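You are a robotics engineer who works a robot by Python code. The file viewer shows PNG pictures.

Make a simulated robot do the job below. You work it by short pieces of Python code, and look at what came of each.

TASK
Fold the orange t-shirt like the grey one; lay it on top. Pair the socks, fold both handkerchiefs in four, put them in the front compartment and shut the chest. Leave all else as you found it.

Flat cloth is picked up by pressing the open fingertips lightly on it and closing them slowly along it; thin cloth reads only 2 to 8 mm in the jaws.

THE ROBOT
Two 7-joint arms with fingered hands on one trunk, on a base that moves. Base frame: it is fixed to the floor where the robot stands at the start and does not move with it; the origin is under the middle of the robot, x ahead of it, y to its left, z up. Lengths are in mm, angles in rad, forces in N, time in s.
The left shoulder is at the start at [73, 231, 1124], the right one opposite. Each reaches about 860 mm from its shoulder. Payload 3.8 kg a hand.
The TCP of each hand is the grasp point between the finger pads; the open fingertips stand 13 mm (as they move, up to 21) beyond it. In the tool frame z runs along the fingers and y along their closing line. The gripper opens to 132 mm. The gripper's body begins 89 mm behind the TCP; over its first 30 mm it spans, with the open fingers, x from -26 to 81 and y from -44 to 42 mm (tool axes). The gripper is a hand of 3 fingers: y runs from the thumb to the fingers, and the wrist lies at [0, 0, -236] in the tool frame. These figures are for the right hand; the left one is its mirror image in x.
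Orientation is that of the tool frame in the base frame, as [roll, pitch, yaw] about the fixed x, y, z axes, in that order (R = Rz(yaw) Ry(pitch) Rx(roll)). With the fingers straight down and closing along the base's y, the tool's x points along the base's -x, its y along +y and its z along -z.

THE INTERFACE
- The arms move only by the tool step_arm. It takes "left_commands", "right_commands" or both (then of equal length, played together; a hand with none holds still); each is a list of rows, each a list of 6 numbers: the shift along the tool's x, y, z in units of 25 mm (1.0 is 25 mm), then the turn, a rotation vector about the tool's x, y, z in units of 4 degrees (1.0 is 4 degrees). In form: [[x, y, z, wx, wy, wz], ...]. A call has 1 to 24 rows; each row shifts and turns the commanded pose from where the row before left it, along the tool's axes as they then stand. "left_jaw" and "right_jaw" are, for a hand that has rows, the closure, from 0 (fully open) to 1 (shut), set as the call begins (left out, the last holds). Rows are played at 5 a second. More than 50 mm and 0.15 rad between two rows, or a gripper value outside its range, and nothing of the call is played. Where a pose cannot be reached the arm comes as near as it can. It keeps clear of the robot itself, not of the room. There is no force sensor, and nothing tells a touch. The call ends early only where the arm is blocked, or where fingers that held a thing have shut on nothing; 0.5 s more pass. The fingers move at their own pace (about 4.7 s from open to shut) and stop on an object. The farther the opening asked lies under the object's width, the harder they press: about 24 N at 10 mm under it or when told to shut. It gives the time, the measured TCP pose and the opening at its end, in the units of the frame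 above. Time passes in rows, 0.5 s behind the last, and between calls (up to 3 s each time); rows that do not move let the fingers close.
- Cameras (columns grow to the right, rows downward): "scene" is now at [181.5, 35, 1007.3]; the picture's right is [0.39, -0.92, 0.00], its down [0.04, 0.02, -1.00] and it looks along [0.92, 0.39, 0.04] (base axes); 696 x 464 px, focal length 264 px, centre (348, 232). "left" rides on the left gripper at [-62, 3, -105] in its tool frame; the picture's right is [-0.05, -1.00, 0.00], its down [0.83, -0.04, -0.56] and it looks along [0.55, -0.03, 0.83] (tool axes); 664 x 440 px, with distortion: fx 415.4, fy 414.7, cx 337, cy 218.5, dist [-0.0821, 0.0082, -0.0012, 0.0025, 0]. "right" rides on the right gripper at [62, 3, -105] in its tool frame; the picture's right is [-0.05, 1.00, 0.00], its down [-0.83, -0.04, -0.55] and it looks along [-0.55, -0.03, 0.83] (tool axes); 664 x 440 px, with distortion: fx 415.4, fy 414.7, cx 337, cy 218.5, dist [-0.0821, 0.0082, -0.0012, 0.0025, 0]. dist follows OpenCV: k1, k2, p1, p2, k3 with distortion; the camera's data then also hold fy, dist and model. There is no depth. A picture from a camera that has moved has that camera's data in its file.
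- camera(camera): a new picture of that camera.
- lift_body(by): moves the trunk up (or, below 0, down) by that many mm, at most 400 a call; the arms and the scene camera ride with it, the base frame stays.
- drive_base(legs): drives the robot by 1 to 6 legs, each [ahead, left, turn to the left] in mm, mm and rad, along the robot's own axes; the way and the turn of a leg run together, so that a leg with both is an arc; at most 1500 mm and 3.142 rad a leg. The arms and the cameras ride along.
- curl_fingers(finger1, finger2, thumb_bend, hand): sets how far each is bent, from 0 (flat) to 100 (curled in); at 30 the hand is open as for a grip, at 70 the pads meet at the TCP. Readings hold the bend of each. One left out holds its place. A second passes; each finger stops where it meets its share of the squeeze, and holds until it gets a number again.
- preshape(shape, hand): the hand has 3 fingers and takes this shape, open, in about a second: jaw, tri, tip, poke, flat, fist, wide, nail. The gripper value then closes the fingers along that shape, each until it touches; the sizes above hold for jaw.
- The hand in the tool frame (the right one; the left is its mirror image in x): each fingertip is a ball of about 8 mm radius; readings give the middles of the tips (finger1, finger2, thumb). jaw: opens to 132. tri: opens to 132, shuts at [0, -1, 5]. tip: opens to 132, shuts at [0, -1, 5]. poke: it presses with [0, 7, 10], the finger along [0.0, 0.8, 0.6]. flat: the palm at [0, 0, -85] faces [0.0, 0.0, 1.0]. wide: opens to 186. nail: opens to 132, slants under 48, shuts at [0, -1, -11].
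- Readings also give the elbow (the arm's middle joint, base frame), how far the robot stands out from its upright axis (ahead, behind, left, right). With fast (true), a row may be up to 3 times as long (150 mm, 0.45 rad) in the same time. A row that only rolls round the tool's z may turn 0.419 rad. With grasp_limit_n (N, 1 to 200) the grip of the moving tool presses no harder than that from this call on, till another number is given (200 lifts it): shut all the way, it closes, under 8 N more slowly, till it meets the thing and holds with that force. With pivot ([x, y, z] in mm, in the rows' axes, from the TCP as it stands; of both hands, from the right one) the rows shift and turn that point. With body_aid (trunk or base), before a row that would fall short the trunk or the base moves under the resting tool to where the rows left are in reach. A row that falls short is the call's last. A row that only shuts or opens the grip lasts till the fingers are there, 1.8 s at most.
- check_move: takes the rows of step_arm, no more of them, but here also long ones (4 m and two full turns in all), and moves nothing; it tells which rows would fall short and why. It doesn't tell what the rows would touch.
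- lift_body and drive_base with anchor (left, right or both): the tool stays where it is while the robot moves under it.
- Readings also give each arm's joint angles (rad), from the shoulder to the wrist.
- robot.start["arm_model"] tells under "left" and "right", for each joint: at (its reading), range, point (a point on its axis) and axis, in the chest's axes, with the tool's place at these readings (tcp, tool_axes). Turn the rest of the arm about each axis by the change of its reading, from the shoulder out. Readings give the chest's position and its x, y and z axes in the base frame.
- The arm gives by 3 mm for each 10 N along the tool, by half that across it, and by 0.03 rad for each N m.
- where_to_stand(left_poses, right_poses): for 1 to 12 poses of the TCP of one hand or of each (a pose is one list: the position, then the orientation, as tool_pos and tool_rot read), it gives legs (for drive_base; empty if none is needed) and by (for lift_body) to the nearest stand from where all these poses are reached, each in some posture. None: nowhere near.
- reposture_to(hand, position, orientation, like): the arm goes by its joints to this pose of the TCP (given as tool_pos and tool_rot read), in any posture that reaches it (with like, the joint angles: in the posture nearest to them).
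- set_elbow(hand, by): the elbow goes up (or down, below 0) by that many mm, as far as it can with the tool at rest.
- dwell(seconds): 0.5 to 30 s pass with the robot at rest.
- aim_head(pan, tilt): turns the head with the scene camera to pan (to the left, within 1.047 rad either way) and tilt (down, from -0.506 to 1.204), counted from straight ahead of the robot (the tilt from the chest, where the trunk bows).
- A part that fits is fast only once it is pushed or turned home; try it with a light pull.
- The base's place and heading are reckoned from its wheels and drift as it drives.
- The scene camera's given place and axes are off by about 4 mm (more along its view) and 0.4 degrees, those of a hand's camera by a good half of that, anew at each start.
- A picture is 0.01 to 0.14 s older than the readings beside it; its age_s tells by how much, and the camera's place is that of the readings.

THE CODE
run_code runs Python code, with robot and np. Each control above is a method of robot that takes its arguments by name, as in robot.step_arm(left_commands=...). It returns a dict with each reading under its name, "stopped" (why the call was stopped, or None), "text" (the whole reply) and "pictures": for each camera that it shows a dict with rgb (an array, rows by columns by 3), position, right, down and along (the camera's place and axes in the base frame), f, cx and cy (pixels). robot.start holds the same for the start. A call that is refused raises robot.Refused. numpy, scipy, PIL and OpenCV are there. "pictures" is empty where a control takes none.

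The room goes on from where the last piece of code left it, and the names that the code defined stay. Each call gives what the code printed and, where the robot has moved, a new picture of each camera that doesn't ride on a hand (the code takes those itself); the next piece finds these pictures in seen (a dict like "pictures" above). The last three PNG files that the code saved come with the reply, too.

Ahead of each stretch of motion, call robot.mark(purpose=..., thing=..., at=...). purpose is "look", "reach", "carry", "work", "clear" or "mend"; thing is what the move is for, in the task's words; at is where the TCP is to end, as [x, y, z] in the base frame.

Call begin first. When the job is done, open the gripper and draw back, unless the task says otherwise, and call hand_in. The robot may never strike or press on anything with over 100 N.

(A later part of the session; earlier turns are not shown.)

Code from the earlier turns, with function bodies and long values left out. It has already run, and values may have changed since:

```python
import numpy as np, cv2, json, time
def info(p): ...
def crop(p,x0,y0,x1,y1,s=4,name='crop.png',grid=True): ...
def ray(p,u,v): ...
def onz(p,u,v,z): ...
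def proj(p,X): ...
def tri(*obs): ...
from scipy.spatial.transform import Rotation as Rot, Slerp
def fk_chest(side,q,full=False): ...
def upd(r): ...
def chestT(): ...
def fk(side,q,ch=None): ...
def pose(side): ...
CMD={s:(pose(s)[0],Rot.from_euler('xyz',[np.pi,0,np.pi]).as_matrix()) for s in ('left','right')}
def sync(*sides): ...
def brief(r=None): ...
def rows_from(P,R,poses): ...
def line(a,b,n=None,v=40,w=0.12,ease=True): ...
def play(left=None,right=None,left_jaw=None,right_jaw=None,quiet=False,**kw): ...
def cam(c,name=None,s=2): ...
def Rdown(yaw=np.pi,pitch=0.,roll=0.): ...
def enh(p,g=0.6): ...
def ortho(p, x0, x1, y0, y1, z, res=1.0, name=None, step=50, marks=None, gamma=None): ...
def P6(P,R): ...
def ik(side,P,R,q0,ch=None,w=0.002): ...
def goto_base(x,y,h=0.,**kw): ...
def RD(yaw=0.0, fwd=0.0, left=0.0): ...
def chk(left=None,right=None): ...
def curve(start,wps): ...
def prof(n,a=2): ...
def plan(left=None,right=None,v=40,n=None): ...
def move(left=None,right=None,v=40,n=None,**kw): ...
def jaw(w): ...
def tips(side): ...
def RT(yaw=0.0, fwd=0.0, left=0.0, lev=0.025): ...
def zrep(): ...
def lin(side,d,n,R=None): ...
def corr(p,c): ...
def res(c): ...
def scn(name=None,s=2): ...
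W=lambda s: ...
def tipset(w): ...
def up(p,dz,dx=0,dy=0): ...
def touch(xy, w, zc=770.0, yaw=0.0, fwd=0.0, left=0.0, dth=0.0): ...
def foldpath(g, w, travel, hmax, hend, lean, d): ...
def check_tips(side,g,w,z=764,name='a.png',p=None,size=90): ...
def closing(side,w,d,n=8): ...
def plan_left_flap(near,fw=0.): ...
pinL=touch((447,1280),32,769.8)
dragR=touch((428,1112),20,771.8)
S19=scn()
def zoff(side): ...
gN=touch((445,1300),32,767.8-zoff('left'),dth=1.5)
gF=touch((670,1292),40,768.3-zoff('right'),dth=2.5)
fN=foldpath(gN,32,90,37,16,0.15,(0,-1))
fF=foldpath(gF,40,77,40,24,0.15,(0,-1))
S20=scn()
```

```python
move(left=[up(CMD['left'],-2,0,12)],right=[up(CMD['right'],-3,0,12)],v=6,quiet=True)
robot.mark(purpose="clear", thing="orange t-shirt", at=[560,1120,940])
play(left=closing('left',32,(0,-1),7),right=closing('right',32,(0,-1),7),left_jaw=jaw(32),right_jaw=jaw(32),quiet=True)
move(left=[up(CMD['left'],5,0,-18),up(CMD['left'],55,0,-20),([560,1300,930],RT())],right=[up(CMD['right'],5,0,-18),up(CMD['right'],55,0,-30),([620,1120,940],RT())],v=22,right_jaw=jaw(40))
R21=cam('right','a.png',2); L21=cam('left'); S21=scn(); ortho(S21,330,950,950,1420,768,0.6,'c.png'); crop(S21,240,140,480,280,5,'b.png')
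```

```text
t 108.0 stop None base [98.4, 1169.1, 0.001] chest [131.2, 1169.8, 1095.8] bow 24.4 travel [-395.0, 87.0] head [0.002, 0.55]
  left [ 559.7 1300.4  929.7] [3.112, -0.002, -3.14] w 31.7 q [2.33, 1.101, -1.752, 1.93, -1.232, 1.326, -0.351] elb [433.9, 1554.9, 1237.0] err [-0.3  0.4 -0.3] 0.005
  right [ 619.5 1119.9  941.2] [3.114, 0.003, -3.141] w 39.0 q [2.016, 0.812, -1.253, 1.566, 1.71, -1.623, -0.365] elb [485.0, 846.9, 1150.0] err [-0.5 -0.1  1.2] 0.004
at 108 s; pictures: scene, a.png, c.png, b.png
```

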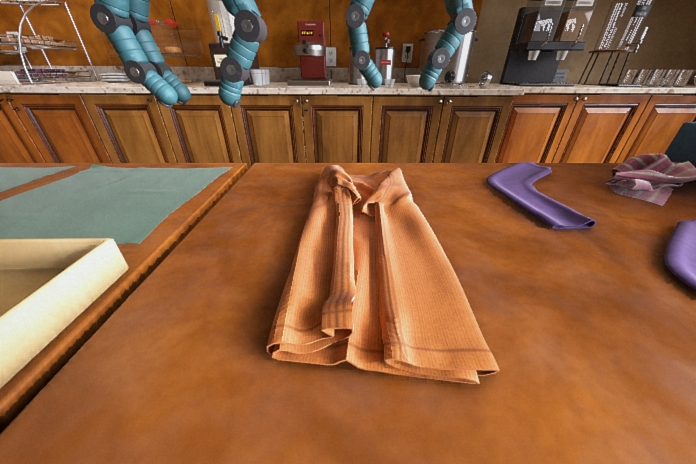

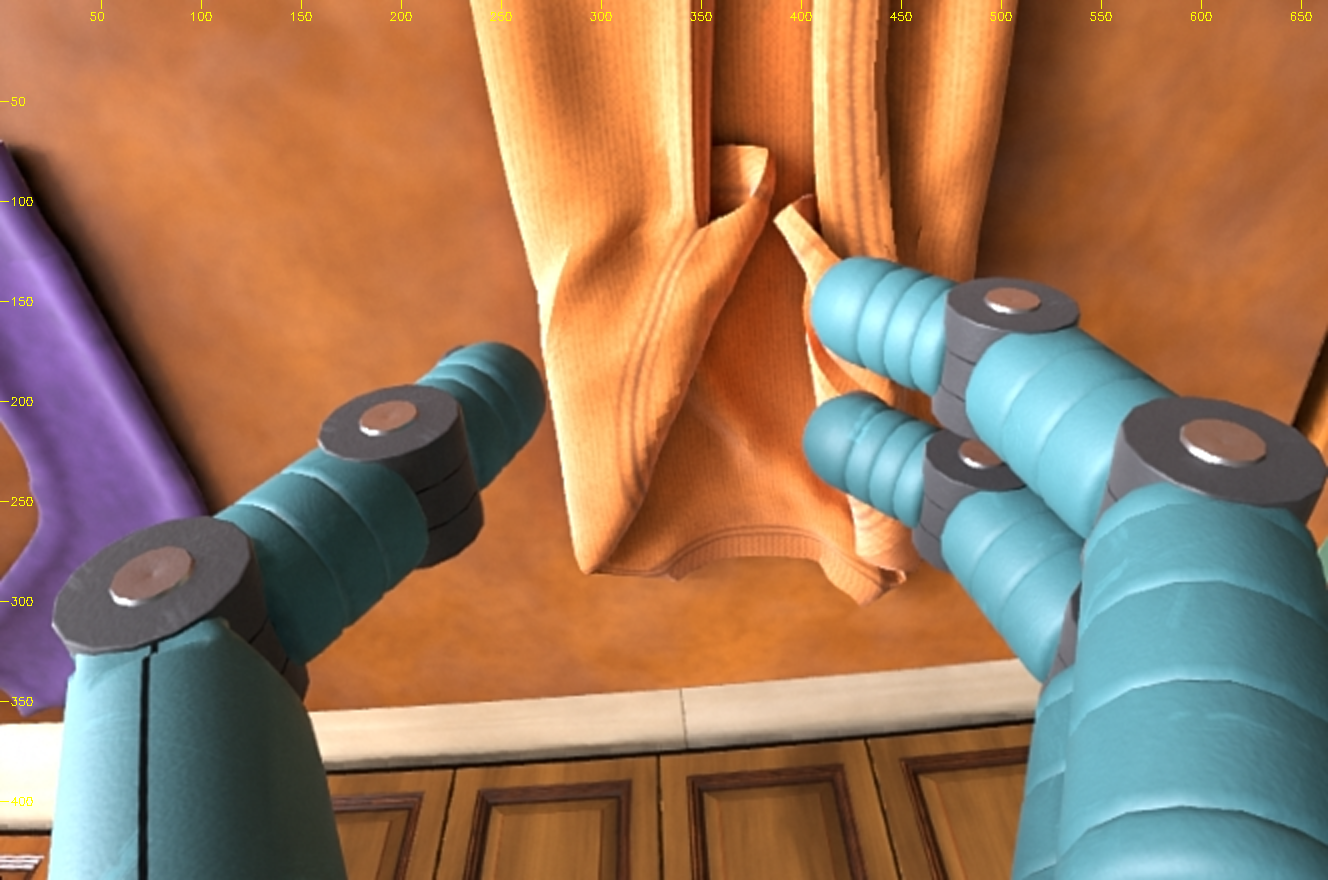

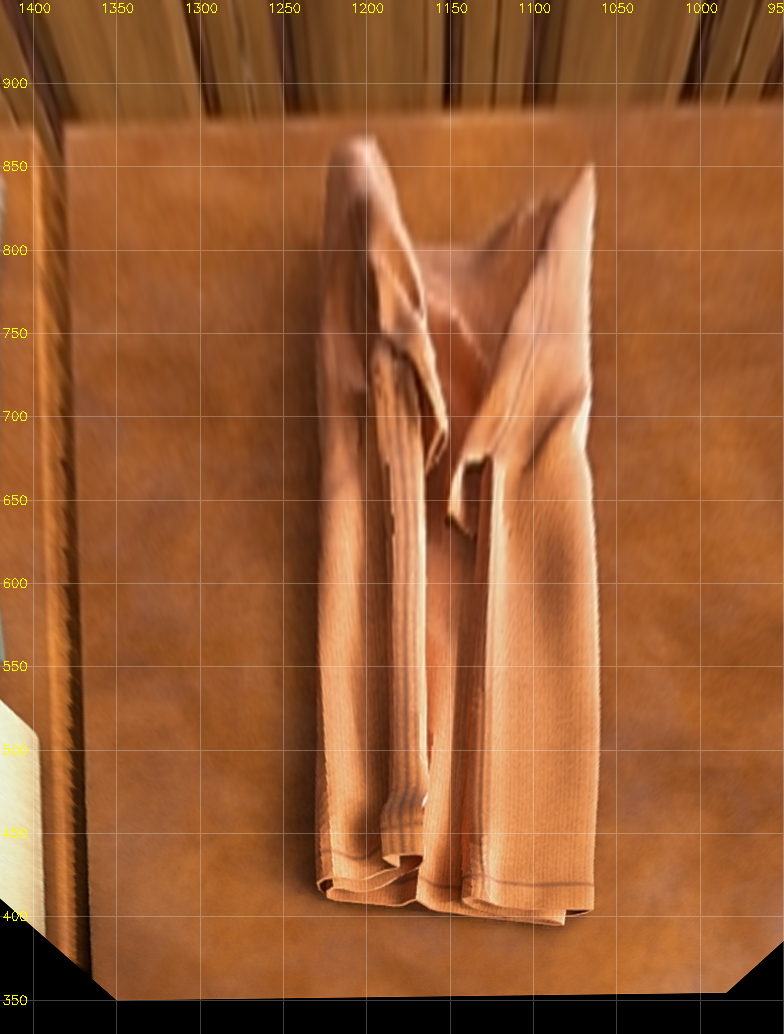

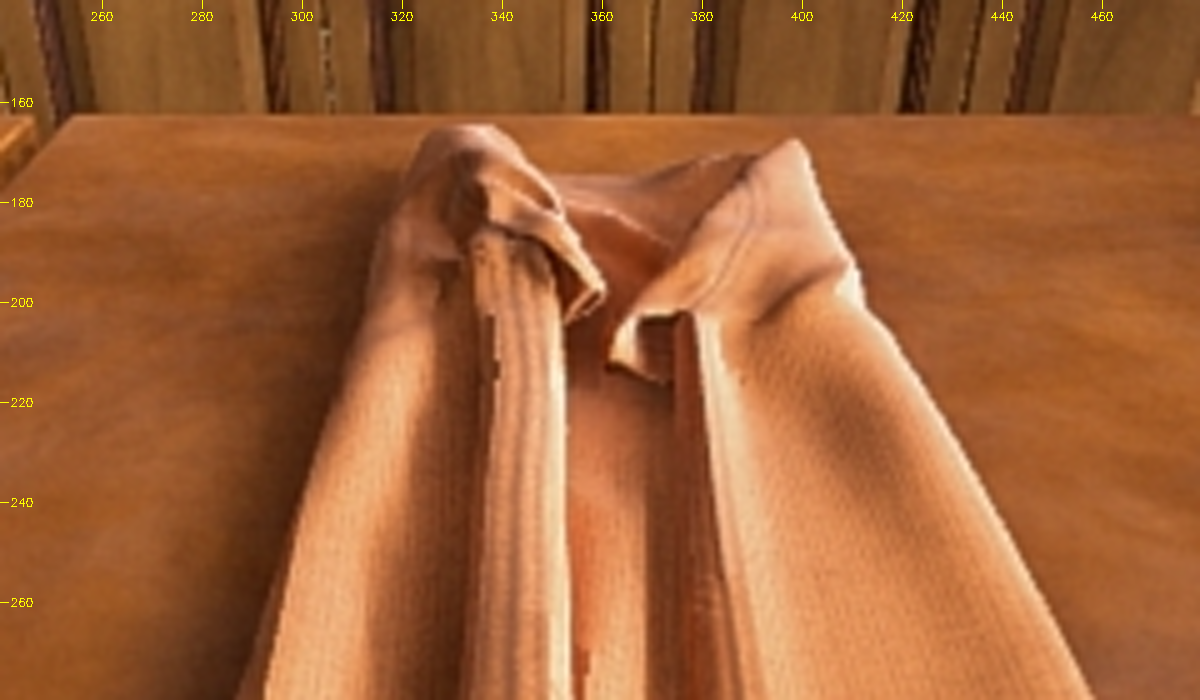

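```python
sN=touch((455,1205),2,771.0-zoff('left'),dth=3.5); sF=touch((615,1207),2,771.5-zoff('right'),dth=3.5)
print(sN[0],sF[0])
robot.mark(purpose="work", thing="orange t-shirt", at=[615,1182,776])
A=[up(sN,70,15,20),up(sN,25,0,6),sN]; B=[up(sF,70,0,5),up(sF,25,0,6),sF]
chk(left=A,right=B)
move(left=A,right=B,left_jaw=jaw(2),right_jaw=jaw(2),v=22,quiet=True); zrep()
def opening(side,w0,w1,d,dth0,dth1,zc,n):
    P,R=CMD[side]; out=[]; k=abs(w1-w0)/5.6
    c0=(P+R@tipset(w0)[:2].mean(0)+P+R@tipset(w0)[2])[:2]/2
    for i in range(n):
        t=min(1,(i+1)/k); w=w0+(w1-w0)*t
        out.append(touch(c0+np.array(d)*(w-w0)/2,w,zc,dth=dth0+(dth1-dth0)*t))
    return out
zl=sN[0][2]-4.6; zr=sF[0][2]-4.6
play(left=opening('left',2,50,(0,-1),3.5,2.5,zl,10),right=opening('right',2,50,(0,-1),3.5,2.5,zr,10),left_jaw=jaw(50),right_jaw=jaw(50),quiet=True); zrep()
R22=cam('right','a.png',1); L22=cam('left','b.png',1)
```

```text
[ 455.   1205.47  775.93] [ 615.   1207.47  774.93]
every row is in reach
    left cmd z 775.9 meas [ 454.5 1204.7  775.9] err [-0.5 -0.8 -0. ] tips z [771.77 772.21 773.51] w 0.0 bend [73.0, 73.0, 72.0]
    right cmd z 774.9 meas [ 615.7 1207.   775.5] err [ 0.7 -0.5  0.6] tips z [771.81 772.06 774.95] w 0.0 bend [73.0, 73.0, 73.0]
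    left cmd z 776.0 meas [ 454.4 1179.8  776.7] err [-0.6 -1.3  0.7] tips z [770.27 769.06 773.35] w 51.2 bend [53.0, 53.0, 55.0]
    right cmd z 775.0 meas [ 615.3 1183.1  776.1] err [0.3 0.  1.1] tips z [770.37 772.01 772.91] w 30.4 bend [59.0, 61.0, 63.0]
at 113 s; pictures: scene, a.png, b.png
```

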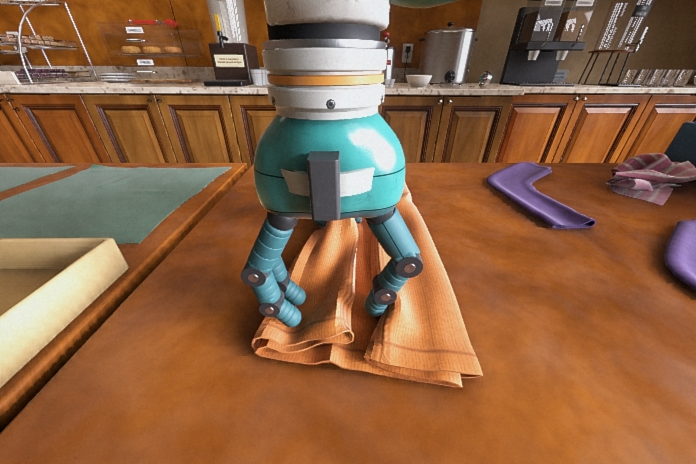

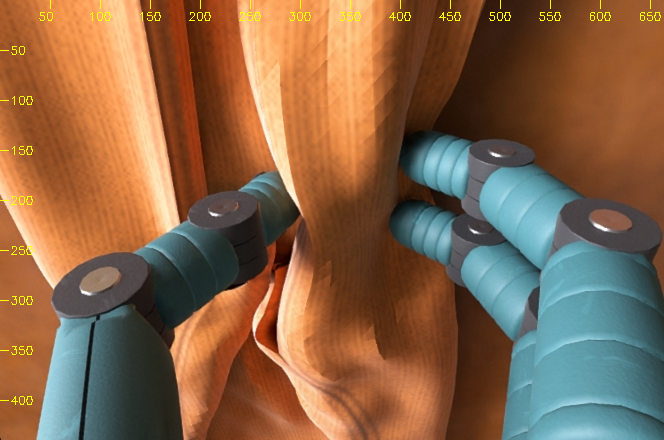

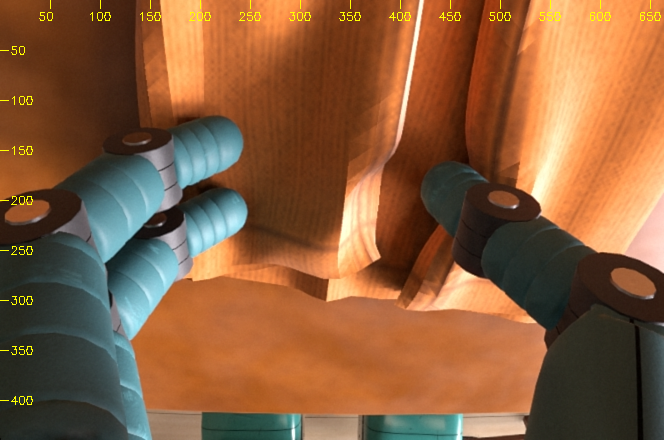

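```python
robot.mark(purpose="clear", thing="orange t-shirt", at=[660,1090,930])
move(left=[up(CMD['left'],45),([600,1290,930],RT())],right=[up(CMD['right'],45),([660,1090,930],RT())],v=22)
R23=cam('right','a.png',2); L23=cam('left'); S23=scn(); ortho(S23,330,950,950,1420,768,0.6,'c.png'); crop(S23,230,140,520,400,4,'b.png')
```

```text
t 116.8 stop None base [98.4, 1169.1, 0.001] chest [131.7, 1169.9, 1095.0] bow 24.5 travel [-395.0, 87.0] head [0.002, 0.55]
  left [ 600.4 1289.8  930. ] [3.117, 0.0, 3.142] w 49.3 q [2.286, 1.026, -1.716, 1.754, -1.23, 1.363, -0.442] elb [449.8, 1536.1, 1223.9] err [ 0.4 -0.2  0. ] 0.001
  right [ 660.  1089.3  930.9] [3.119, 0.002, 3.14] w 49.6 q [2.002, 0.824, -1.281, 1.422, 1.695, -1.614, -0.527] elb [484.9, 842.1, 1144.9] err [ 0.  -0.7  0.9] 0.004
at 117 s; pictures: scene, a.png, c.png, b.png
```

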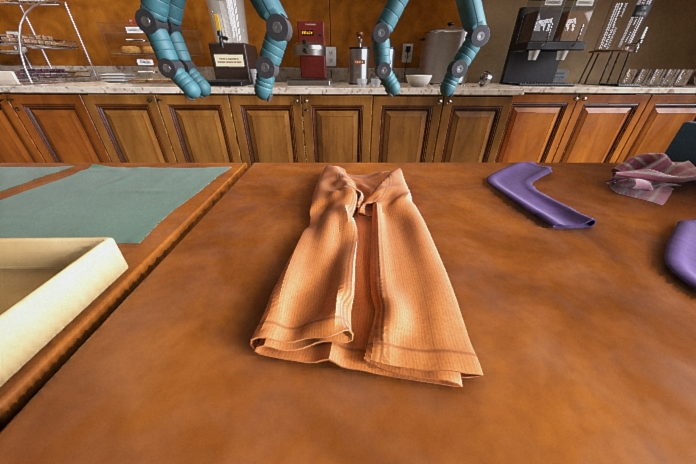

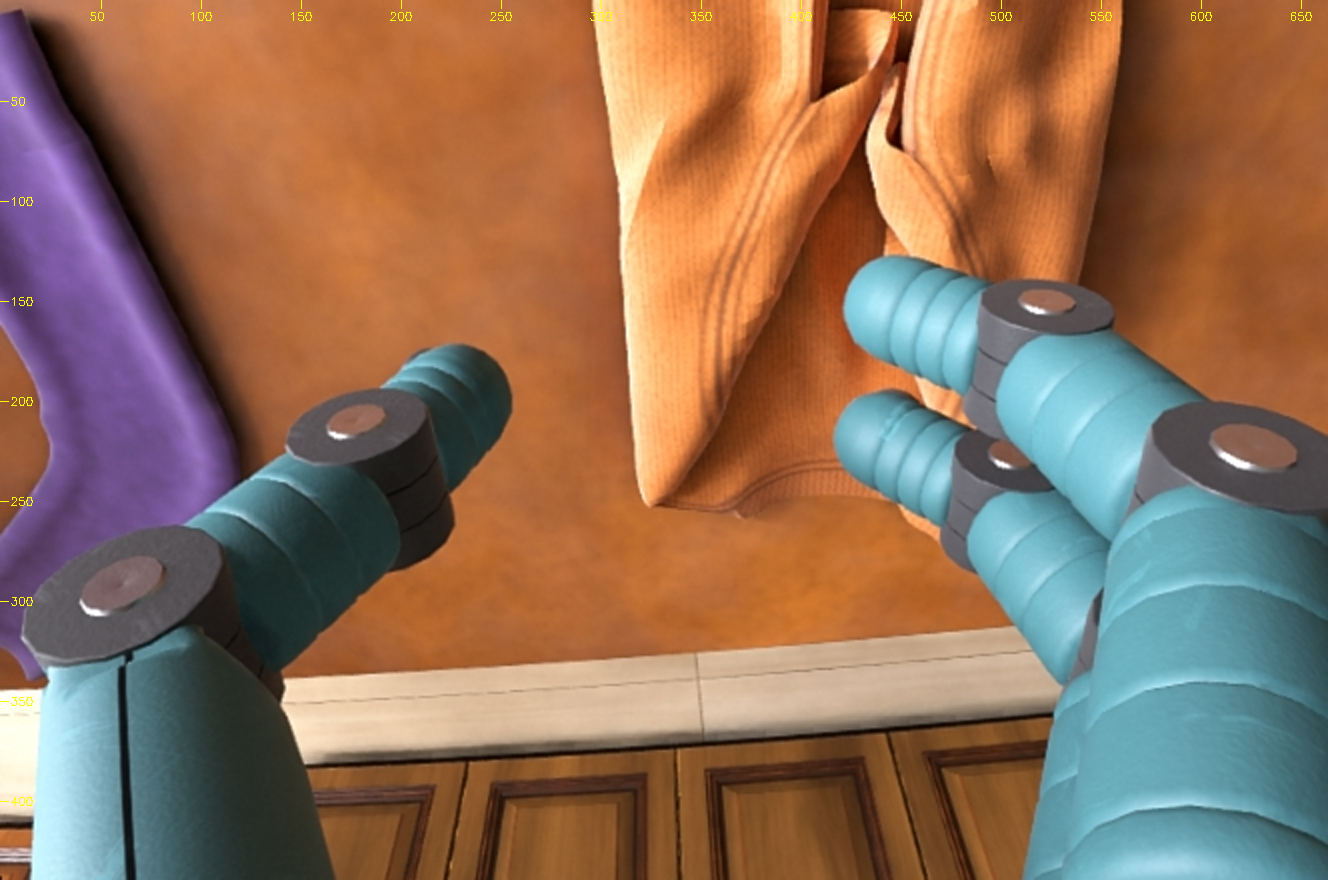

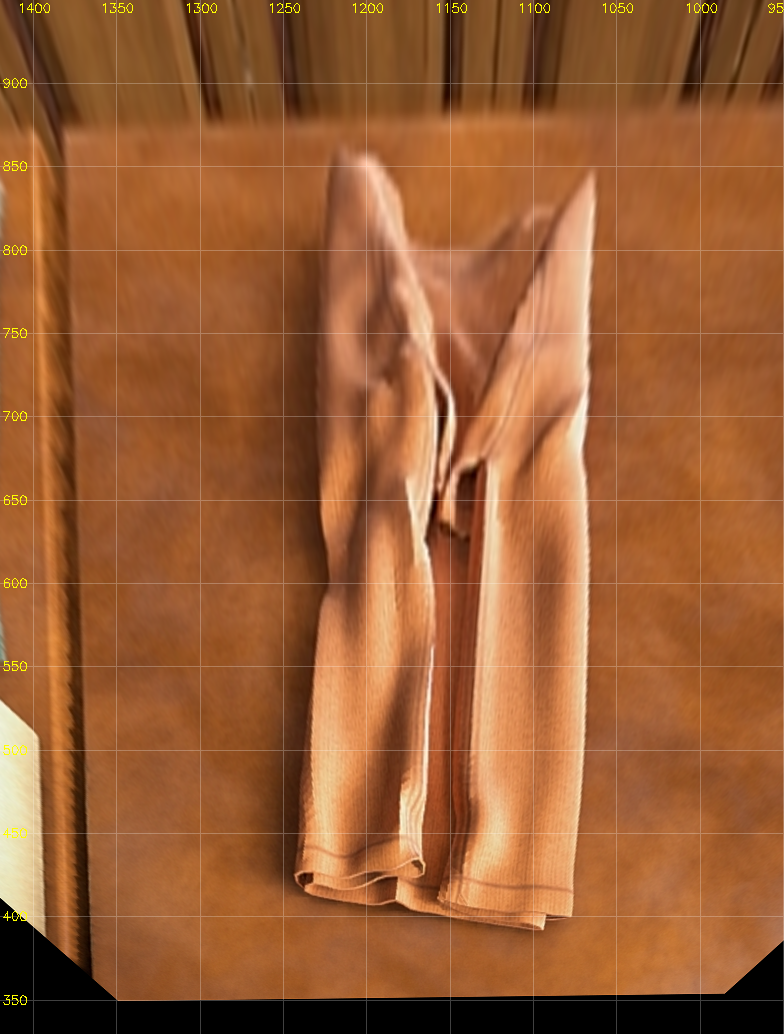

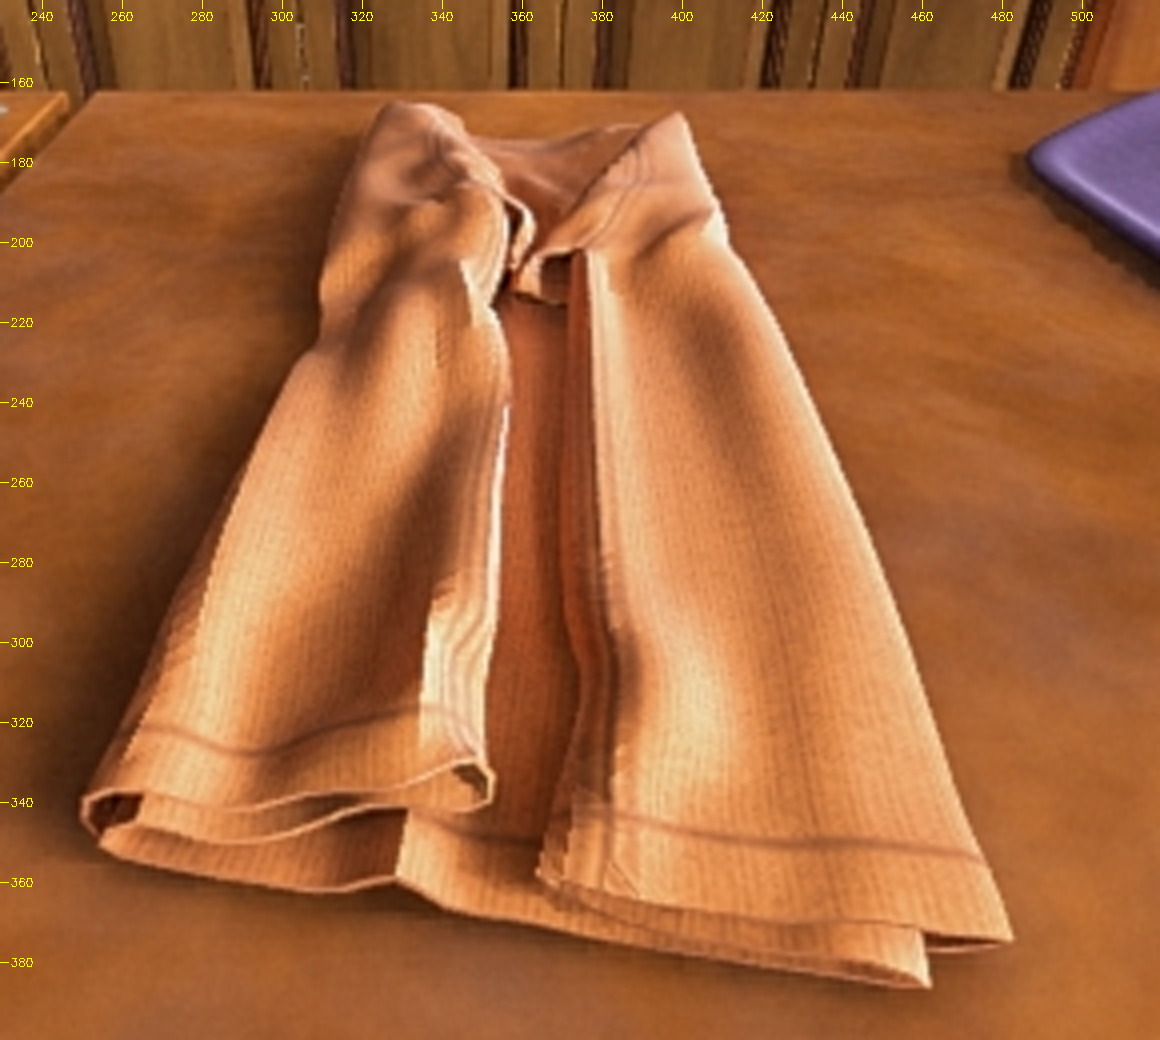

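```python
robot.mark(purpose="reach", thing="orange t-shirt", at=[785,1085,775])
goto_base(165,1142,0.)
R24=cam('right'); S24=scn(); L24=cam('left')
ortho(R24,700,920,1020,1280,775,0.3,'a.png',step=20); ortho(S24,380,950,950,1420,768,0.6,'c.png'); crop(S24,260,150,440,260,6,'b.png')
Y=np.pi/2
hR=touch((785,1086),38,769,yaw=Y,dth=-2,left=0.12); hL=touch((795,1204),38,769,yaw=Y,dth=-2,left=-0.12)
chk(left=[up(hL,60),hL],right=[up(hR,60),hR])
```

```text
t 118.5 stop stopped in leg 1: the robot was blocked (the scanner: something stands in the base's way); the commanded pose is now the measured one base [98.4, 1169.1, 0.001] chest [131.7, 1170.0, 1095.0] bow 24.5 travel [-395.0, 87.0] head [0.002, 0.55]
  left [ 600.3 1289.6  930. ] [3.117, 0.0, 3.142] w 49.3 q [2.286, 1.026, -1.716, 1.754, -1.23, 1.363, -0.44] elb [449.8, 1536.1, 1223.9] err [0. 0. 0.] 0.0
  right [ 659.8 1089.5  930.7] [3.121, 0.002, -3.142] w 49.6 q [2.002, 0.824, -1.281, 1.422, 1.695, -1.614, -0.525] elb [485.1, 843.0, 1145.0] err [0. 0. 0.] 0.0
left hand would fall short: row 1, 2 (row 1: the arm is stretched; short by 48.0 mm and 0.314 rad; no clear posture reaches the last pose from here; it does with the base 100.0 mm ahead and 0.0 to the left; it does with the tool turned by [0.0, -0.524, 0.07] rad about the base axes; with body_aid the robot looks for a place from which the rows are in reach)
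right hand would fall short: row 1, 2 (row 1: the arm is stretched; short by 21.0 mm and 0.192 rad; the last pose is in reach with the trunk moved by -100.0 mm; with body_aid the robot looks for a place from which the rows are in reach)
at 118 s; pictures: scene, a.png, c.png, b.png
```

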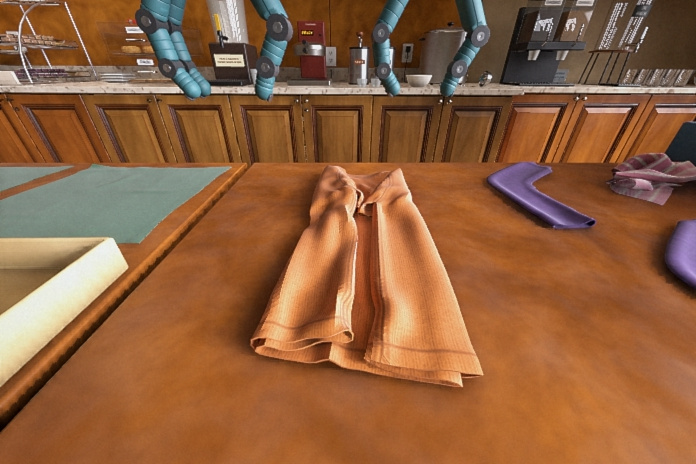

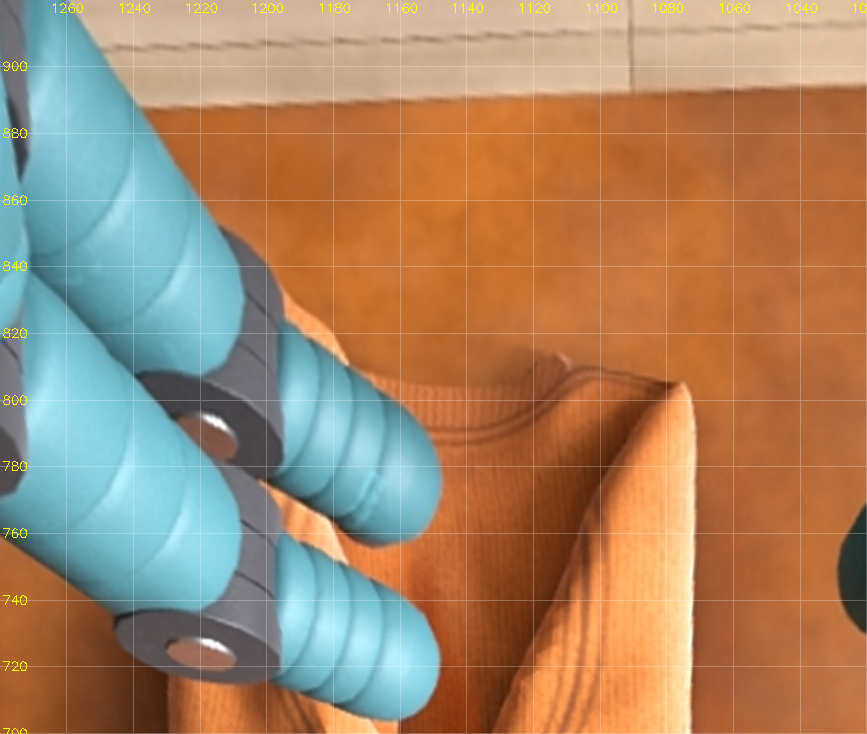

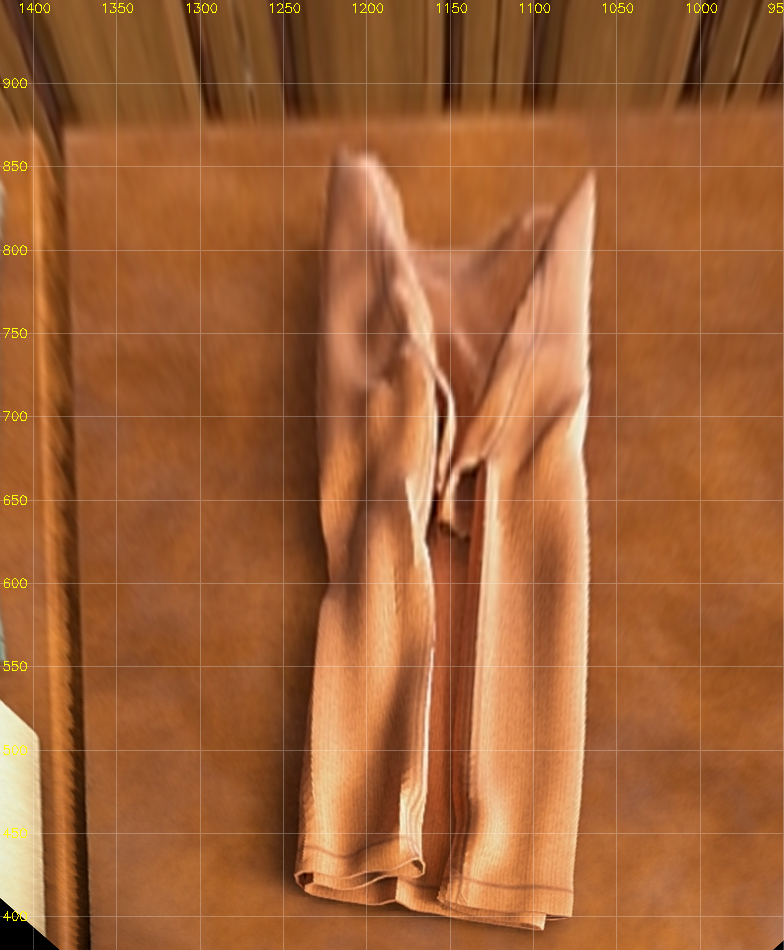

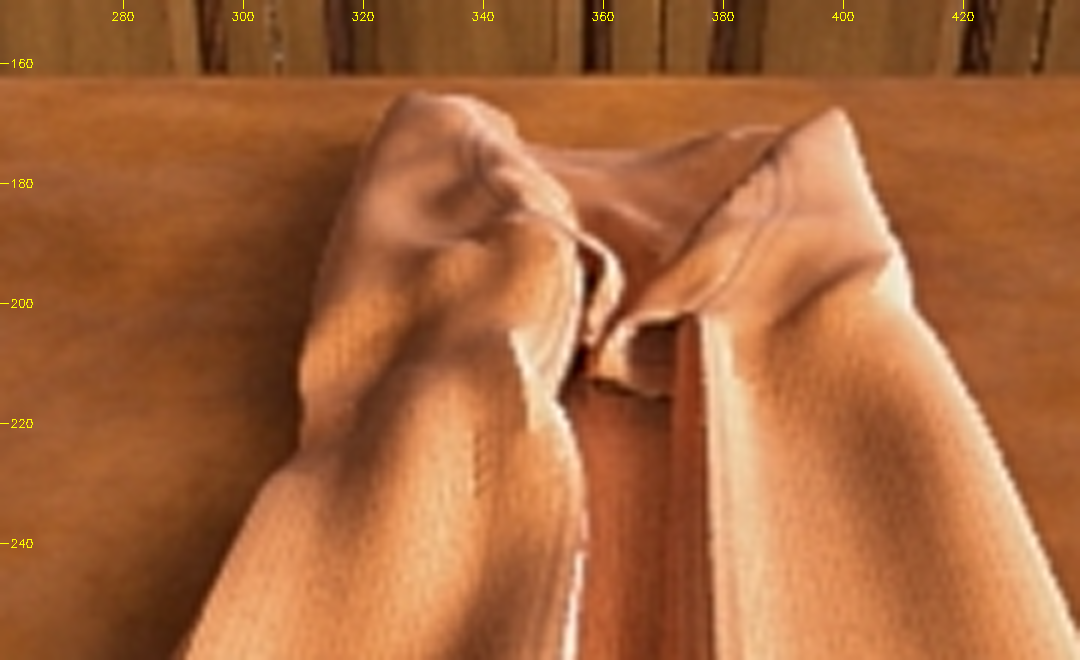

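```python
r=upd(robot.drive_base(legs=[[0,-55,0],[78,-35,0]])); sync(); brief(r)
R24=cam('right'); S24=scn(); L24=cam('left')
ortho(R24,700,920,1020,1280,775,0.3,'a.png',step=20); ortho(S24,380,950,950,1420,768,0.6,'c.png'); crop(S24,180,160,380,280,6,'b.png')
chk(left=[up(hL,60),hL],right=[up(hR,60),hR])
```

```text
t 120.6 stop None base [171.5, 1080.0, 0.001] chest [209.1, 1080.9, 1094.8] bow 24.6 travel [-395.0, 87.0] head [0.002, 0.55]
  left [ 677.3 1202.3  929.7] [3.115, 0.0, -3.138] w 49.3 q [2.286, 1.026, -1.716, 1.754, -1.23, 1.363, -0.44] elb [525.0, 1448.0, 1224.1] err [0. 0. 0.] 0.0
  right [ 737.5 1002.   930.2] [3.119, 0.002, -3.14] w 49.6 q [2.002, 0.822, -1.281, 1.422, 1.695, -1.614, -0.525] elb [563.1, 755.1, 1144.8] err [0. 0. 0.] 0.0
every row is in reach
at 121 s; pictures: scene, a.png, c.png, b.png
```

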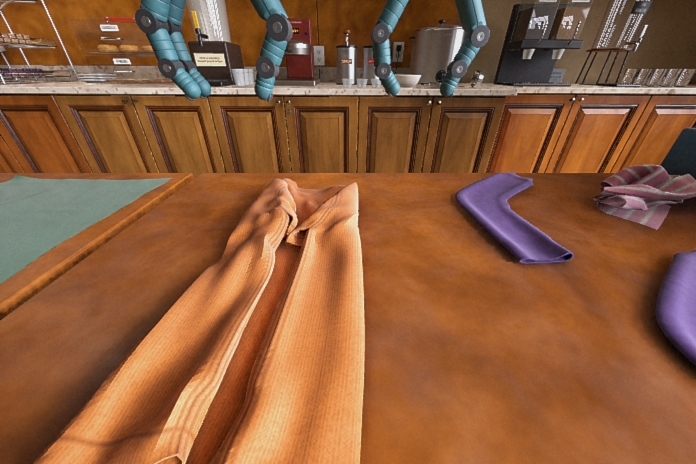

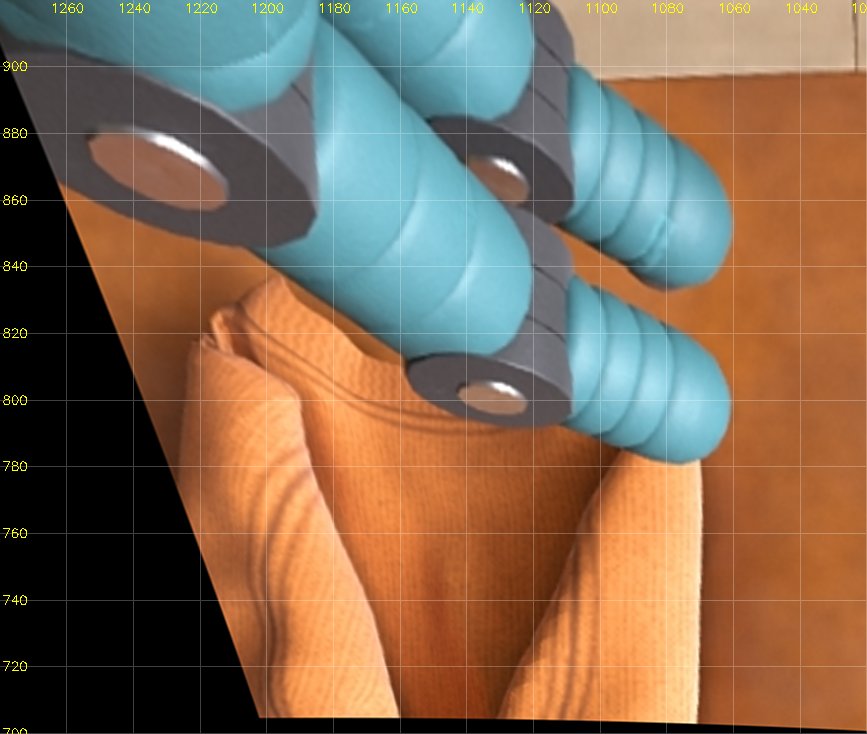

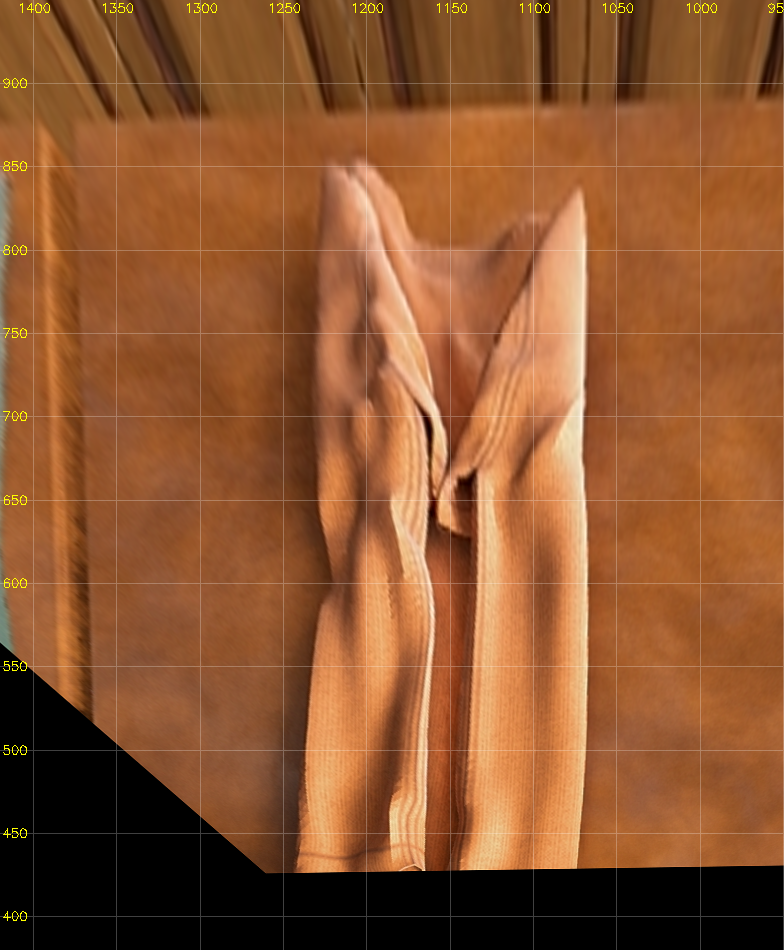

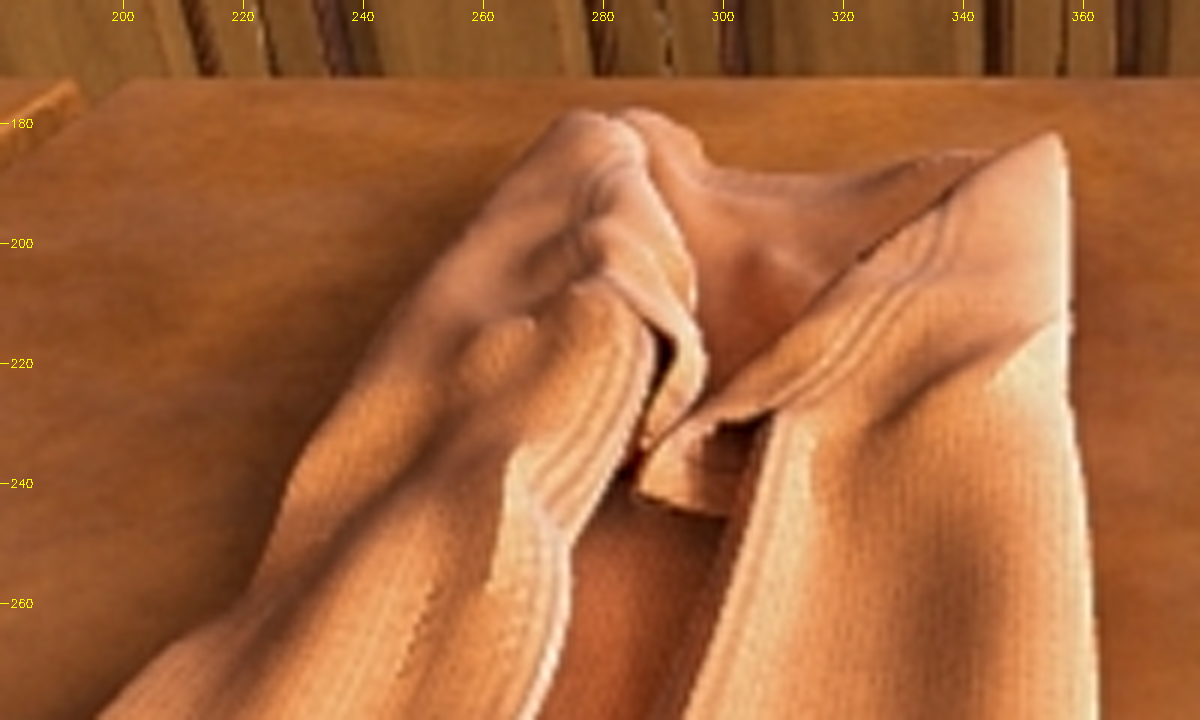

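```python
hR=touch((790,1082),38,769,yaw=Y,dth=-2.5,left=0.12); hL=touch((807,1211),38,768,yaw=Y,dth=-2.5,left=-0.12)
print(hR[0],hL[0])
move(left=[up(hL,100,-10,25),up(hL,50)],right=[up(hR,100,-10,-25),up(hR,50)],left_jaw=jaw(38),right_jaw=jaw(38),v=42)
R25=check_tips('right',hR,38,775,'a.png'); L25=check_tips('left',hL,38,775,'b.png')
```

```text
[ 790.49 1087.4   774.31] [ 807.49 1205.6   773.31]
t 124.4 stop None base [171.8, 1079.9, 0.001] chest [209.0, 1080.9, 1094.1] bow 24.6 travel [-395.0, 87.0] head [0.002, 0.55]
  left [ 807.2 1205.4  823.7] [3.035, -0.119, -1.572] w 37.8 q [2.046, 0.684, -1.815, 0.894, -0.99, 1.312, 0.513] elb [573.8, 1365.0, 1130.1] err [-0.3 -0.2  0.4] 0.002
  right [ 790.5 1087.2  824.9] [3.035, 0.121, -1.574] w 38.1 q [1.894, 0.382, -1.227, 0.724, 1.621, -1.536, -2.412] elb [575.9, 880.9, 1071.0] err [ 0.  -0.2  0.6] 0.004
at 124 s; pictures: scene, a.png, b.png
```

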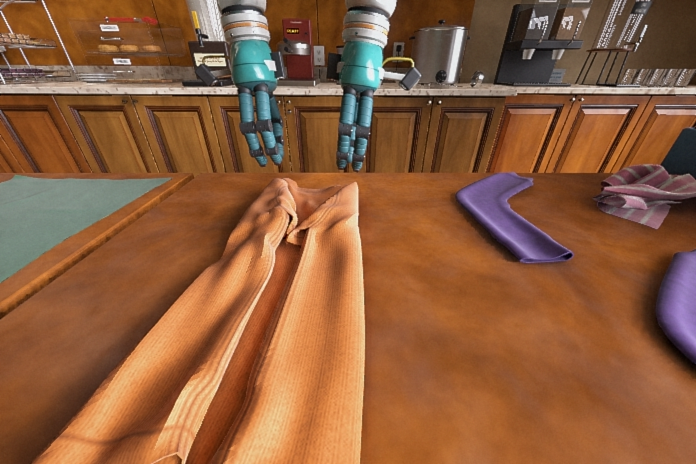

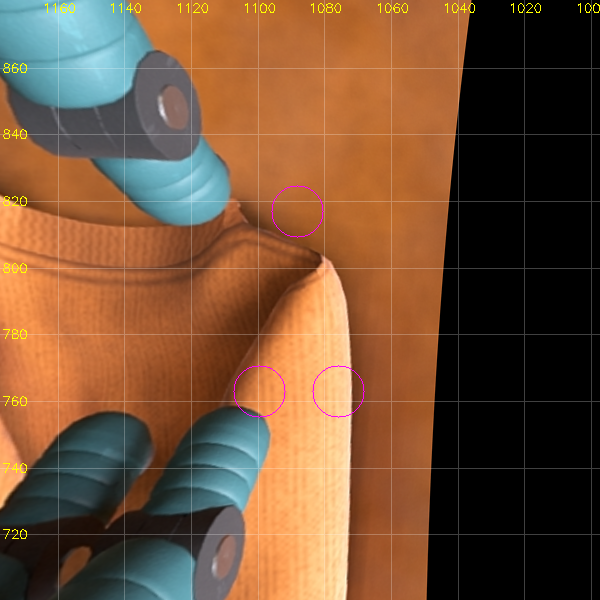

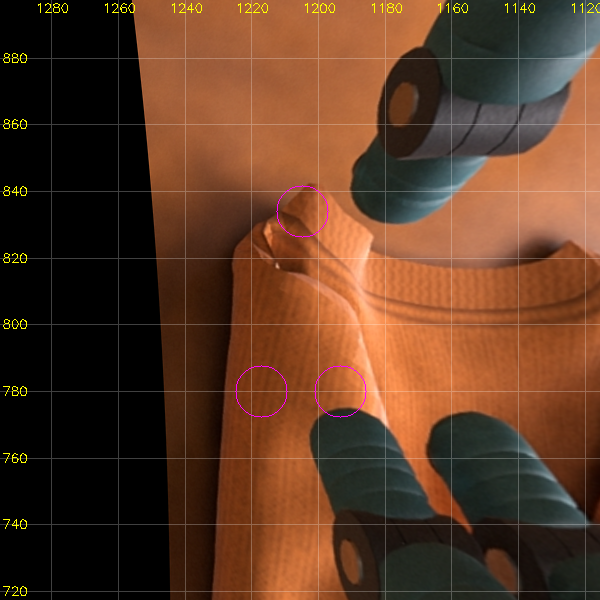

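```python
def pin_pose(xy,w,zc,**k):
    # like touch, but xy is where the TCP line (middle of all three tips) lands
    g=touch(xy,w,zc,**k); T=np.array([g[0]+g[1]@t for t in tipset(w)]); c=(T[:2].mean(0)+T[2])/2
    return (g[0]+np.array([xy[0]-c[0],xy[1]-c[1],0]),g[1])
hR=pin_pose((792,1091),38,769.3-zoff('right'),yaw=Y,dth=-2.5,left=0.07); hL=pin_pose((813,1215),38,768.0-zoff('left'),yaw=Y,dth=-2.5,left=-0.07)
move(left=[up(hL,30),hL],right=[up(hR,30),hR],v=14,quiet=True); zrep()
robot.mark(purpose="work", thing="orange t-shirt", at=[450,1085,805])
play(left=closing('left',38,(-1,0),9),right=closing('right',38,(-1,0),9),left_jaw=1,right_jaw=1,quiet=True); zrep()
R26=cam('right','a.png',1); L26=cam('left','b.png',1)
```

```text
left cmd z 772.6 meas [ 812.8 1214.8  773.8] err [-0.6 -0.5  1.2] tips z [770.59 772.52 766.48] w 37.8 bend [58.0, 58.0, 59.0]
    right cmd z 773.7 meas [ 792.2 1091.3  776.6] err [-0.2  0.6  2.9] tips z [773.57 775.33 770.71] w 38.1 bend [59.0, 58.0, 58.0]
    left cmd z 772.6 meas [ 793.4 1215.3  773.9] err [-1.  -0.   1.3] tips z [770.85 769.82 768.74] w 0.0 bend [74.0, 70.0, 70.0]
    right cmd z 773.7 meas [ 773.2 1091.2  777.2] err [-0.2  0.5  3.5] tips z [770.39 772.66 770.97] w 0.0 bend [70.0, 71.0, 70.0]
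at 129 s; pictures: scene, a.png, b.png
```

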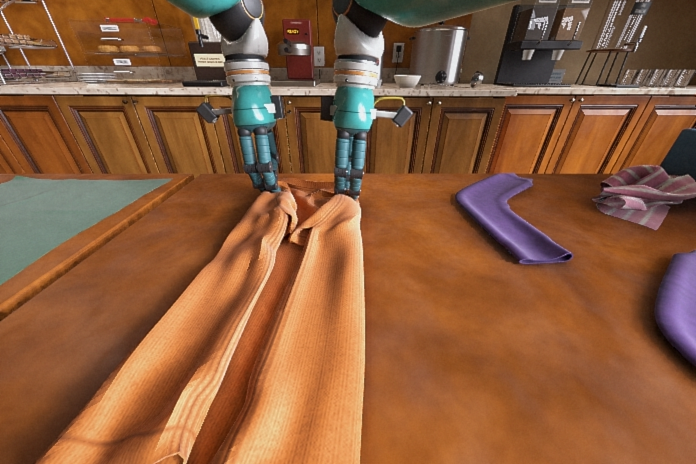

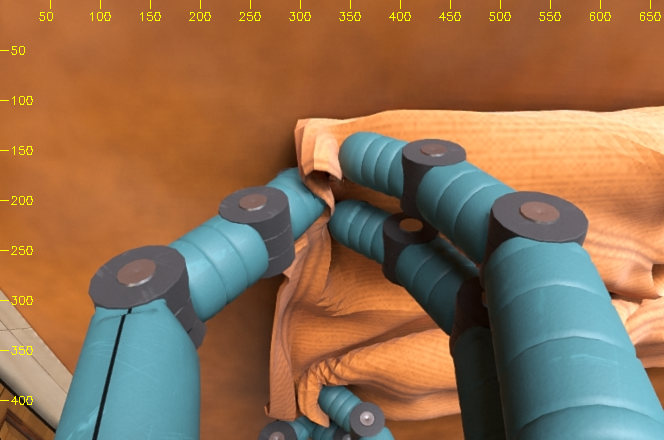

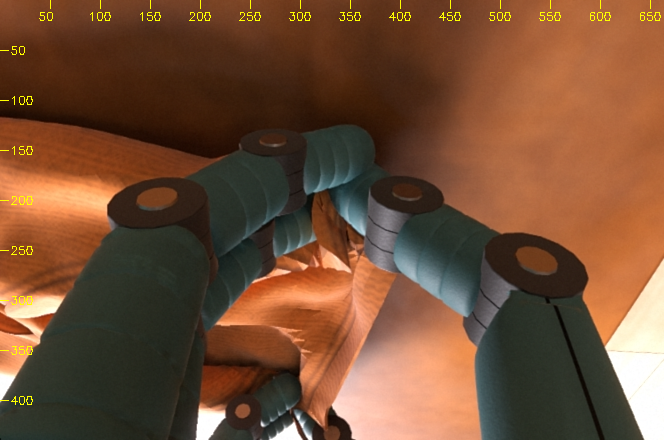

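```python
def arcpts(side,xf,ths,ys,R0,k=0.86,z0=776,z1=800,lean=0.35,base=None):
    P,R=base; out=[]
    for th,y in zip(ths,ys):
        t=th/180; a=np.radians(th)
        out.append((np.array([xf+R0*np.cos(a),y,z0+(z1-z0)*t+k*R0*np.sin(a)]),Rot.from_rotvec([0,-lean*t,0]).as_matrix()@R))
    return out
bL,bR=CMD['left'],CMD['right']
A=arcpts('left',624,[15,35,55,75],[1216,1220,1224,1226],170,base=bL); B=arcpts('right',608,[15,35,55,75],[1091,1090,1088,1087],165,base=bR)
move(left=A,right=B,v=18)
R27=cam('right','a.png',1); L27=cam('left','b.png',1)
```

```text
t 134.5 stop None base [171.8, 1079.9, 0.001] chest [208.3, 1081.2, 1095.3] bow 24.5 travel [-395.0, 87.0] head [0.002, 0.55]
  left [ 667.4 1226.   926.9] [-3.085, -0.072, -1.581] w 0.0 q [2.426, 1.154, -1.934, 1.895, -1.187, 1.131, 1.065] elb [494.1, 1477.9, 1253.1] err [-0.6  0.  -0.3] 0.004
  right [ 650.6 1087.1  923.5] [-3.093, 0.07, -1.561] w 0.0 q [1.983, 0.731, -1.22, 1.728, 1.628, -1.569, -1.714] elb [571.1, 781.0, 1133.9] err [-0.1  0.1  0.4] 0.005
at 135 s; pictures: scene, a.png, b.png
```

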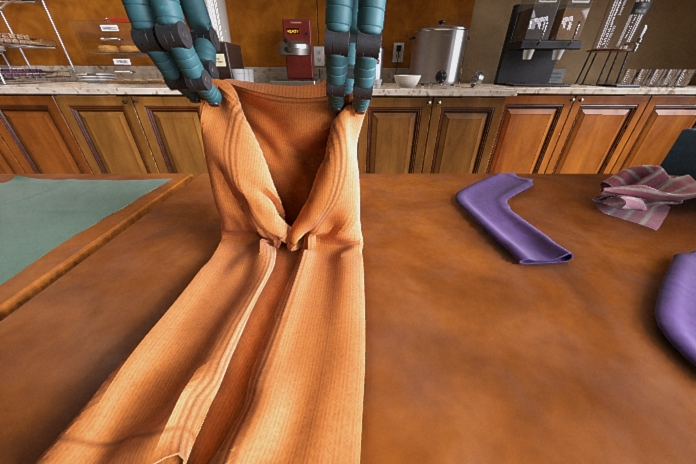

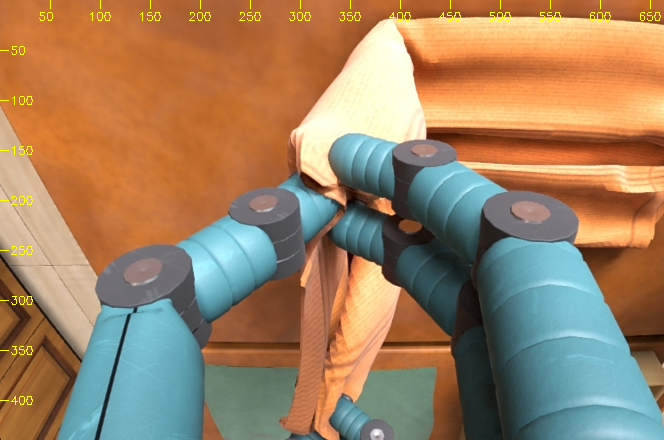

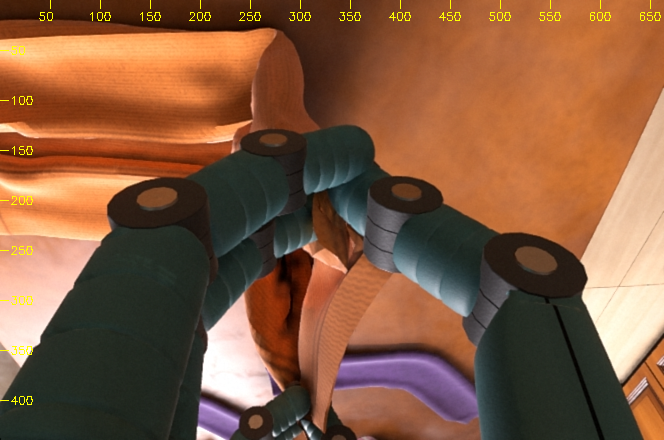

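```python
r=upd(robot.drive_base(legs=[[-110,0,0]])); sync(); brief(r)
def rest(side,pts,base):
    return [(np.array(p,float),Rot.from_rotvec([0,-l,0]).as_matrix()@base[1]) for p,l in pts]
A=rest('left',[([505,1228,895],0.27),([468,1229,850],0.33),([446,1229,806],0.36)],bL); B=rest('right',[([490,1088,893],0.27),([455,1088,848],0.33),([434,1088,806],0.36)],bR)
chk(left=A,right=B)
R27=cam('right','a.png',1); L27=cam('left','b.png',1)
```

```text
t 136.4 stop None base [56.5, 1083.0, 0.002] chest [96.8, 1081.1, 1095.6] bow 24.5 travel [-395.0, 87.0] head [0.002, 0.55]
  left [ 556.1 1225.9  926.5] [-3.088, -0.072, -1.581] w 0.0 q [2.426, 1.152, -1.934, 1.894, -1.185, 1.131, 1.063] elb [381.9, 1478.1, 1252.8] err [0. 0. 0.] 0.0
  right [ 539.2 1087.2  923.1] [-3.088, 0.07, -1.559] w 0.0 q [1.983, 0.731, -1.22, 1.731, 1.625, -1.569, -1.712] elb [459.1, 780.0, 1134.0] err [0. 0. 0.] 0.0
every row is in reach
at 136 s; pictures: scene, a.png, b.png
```

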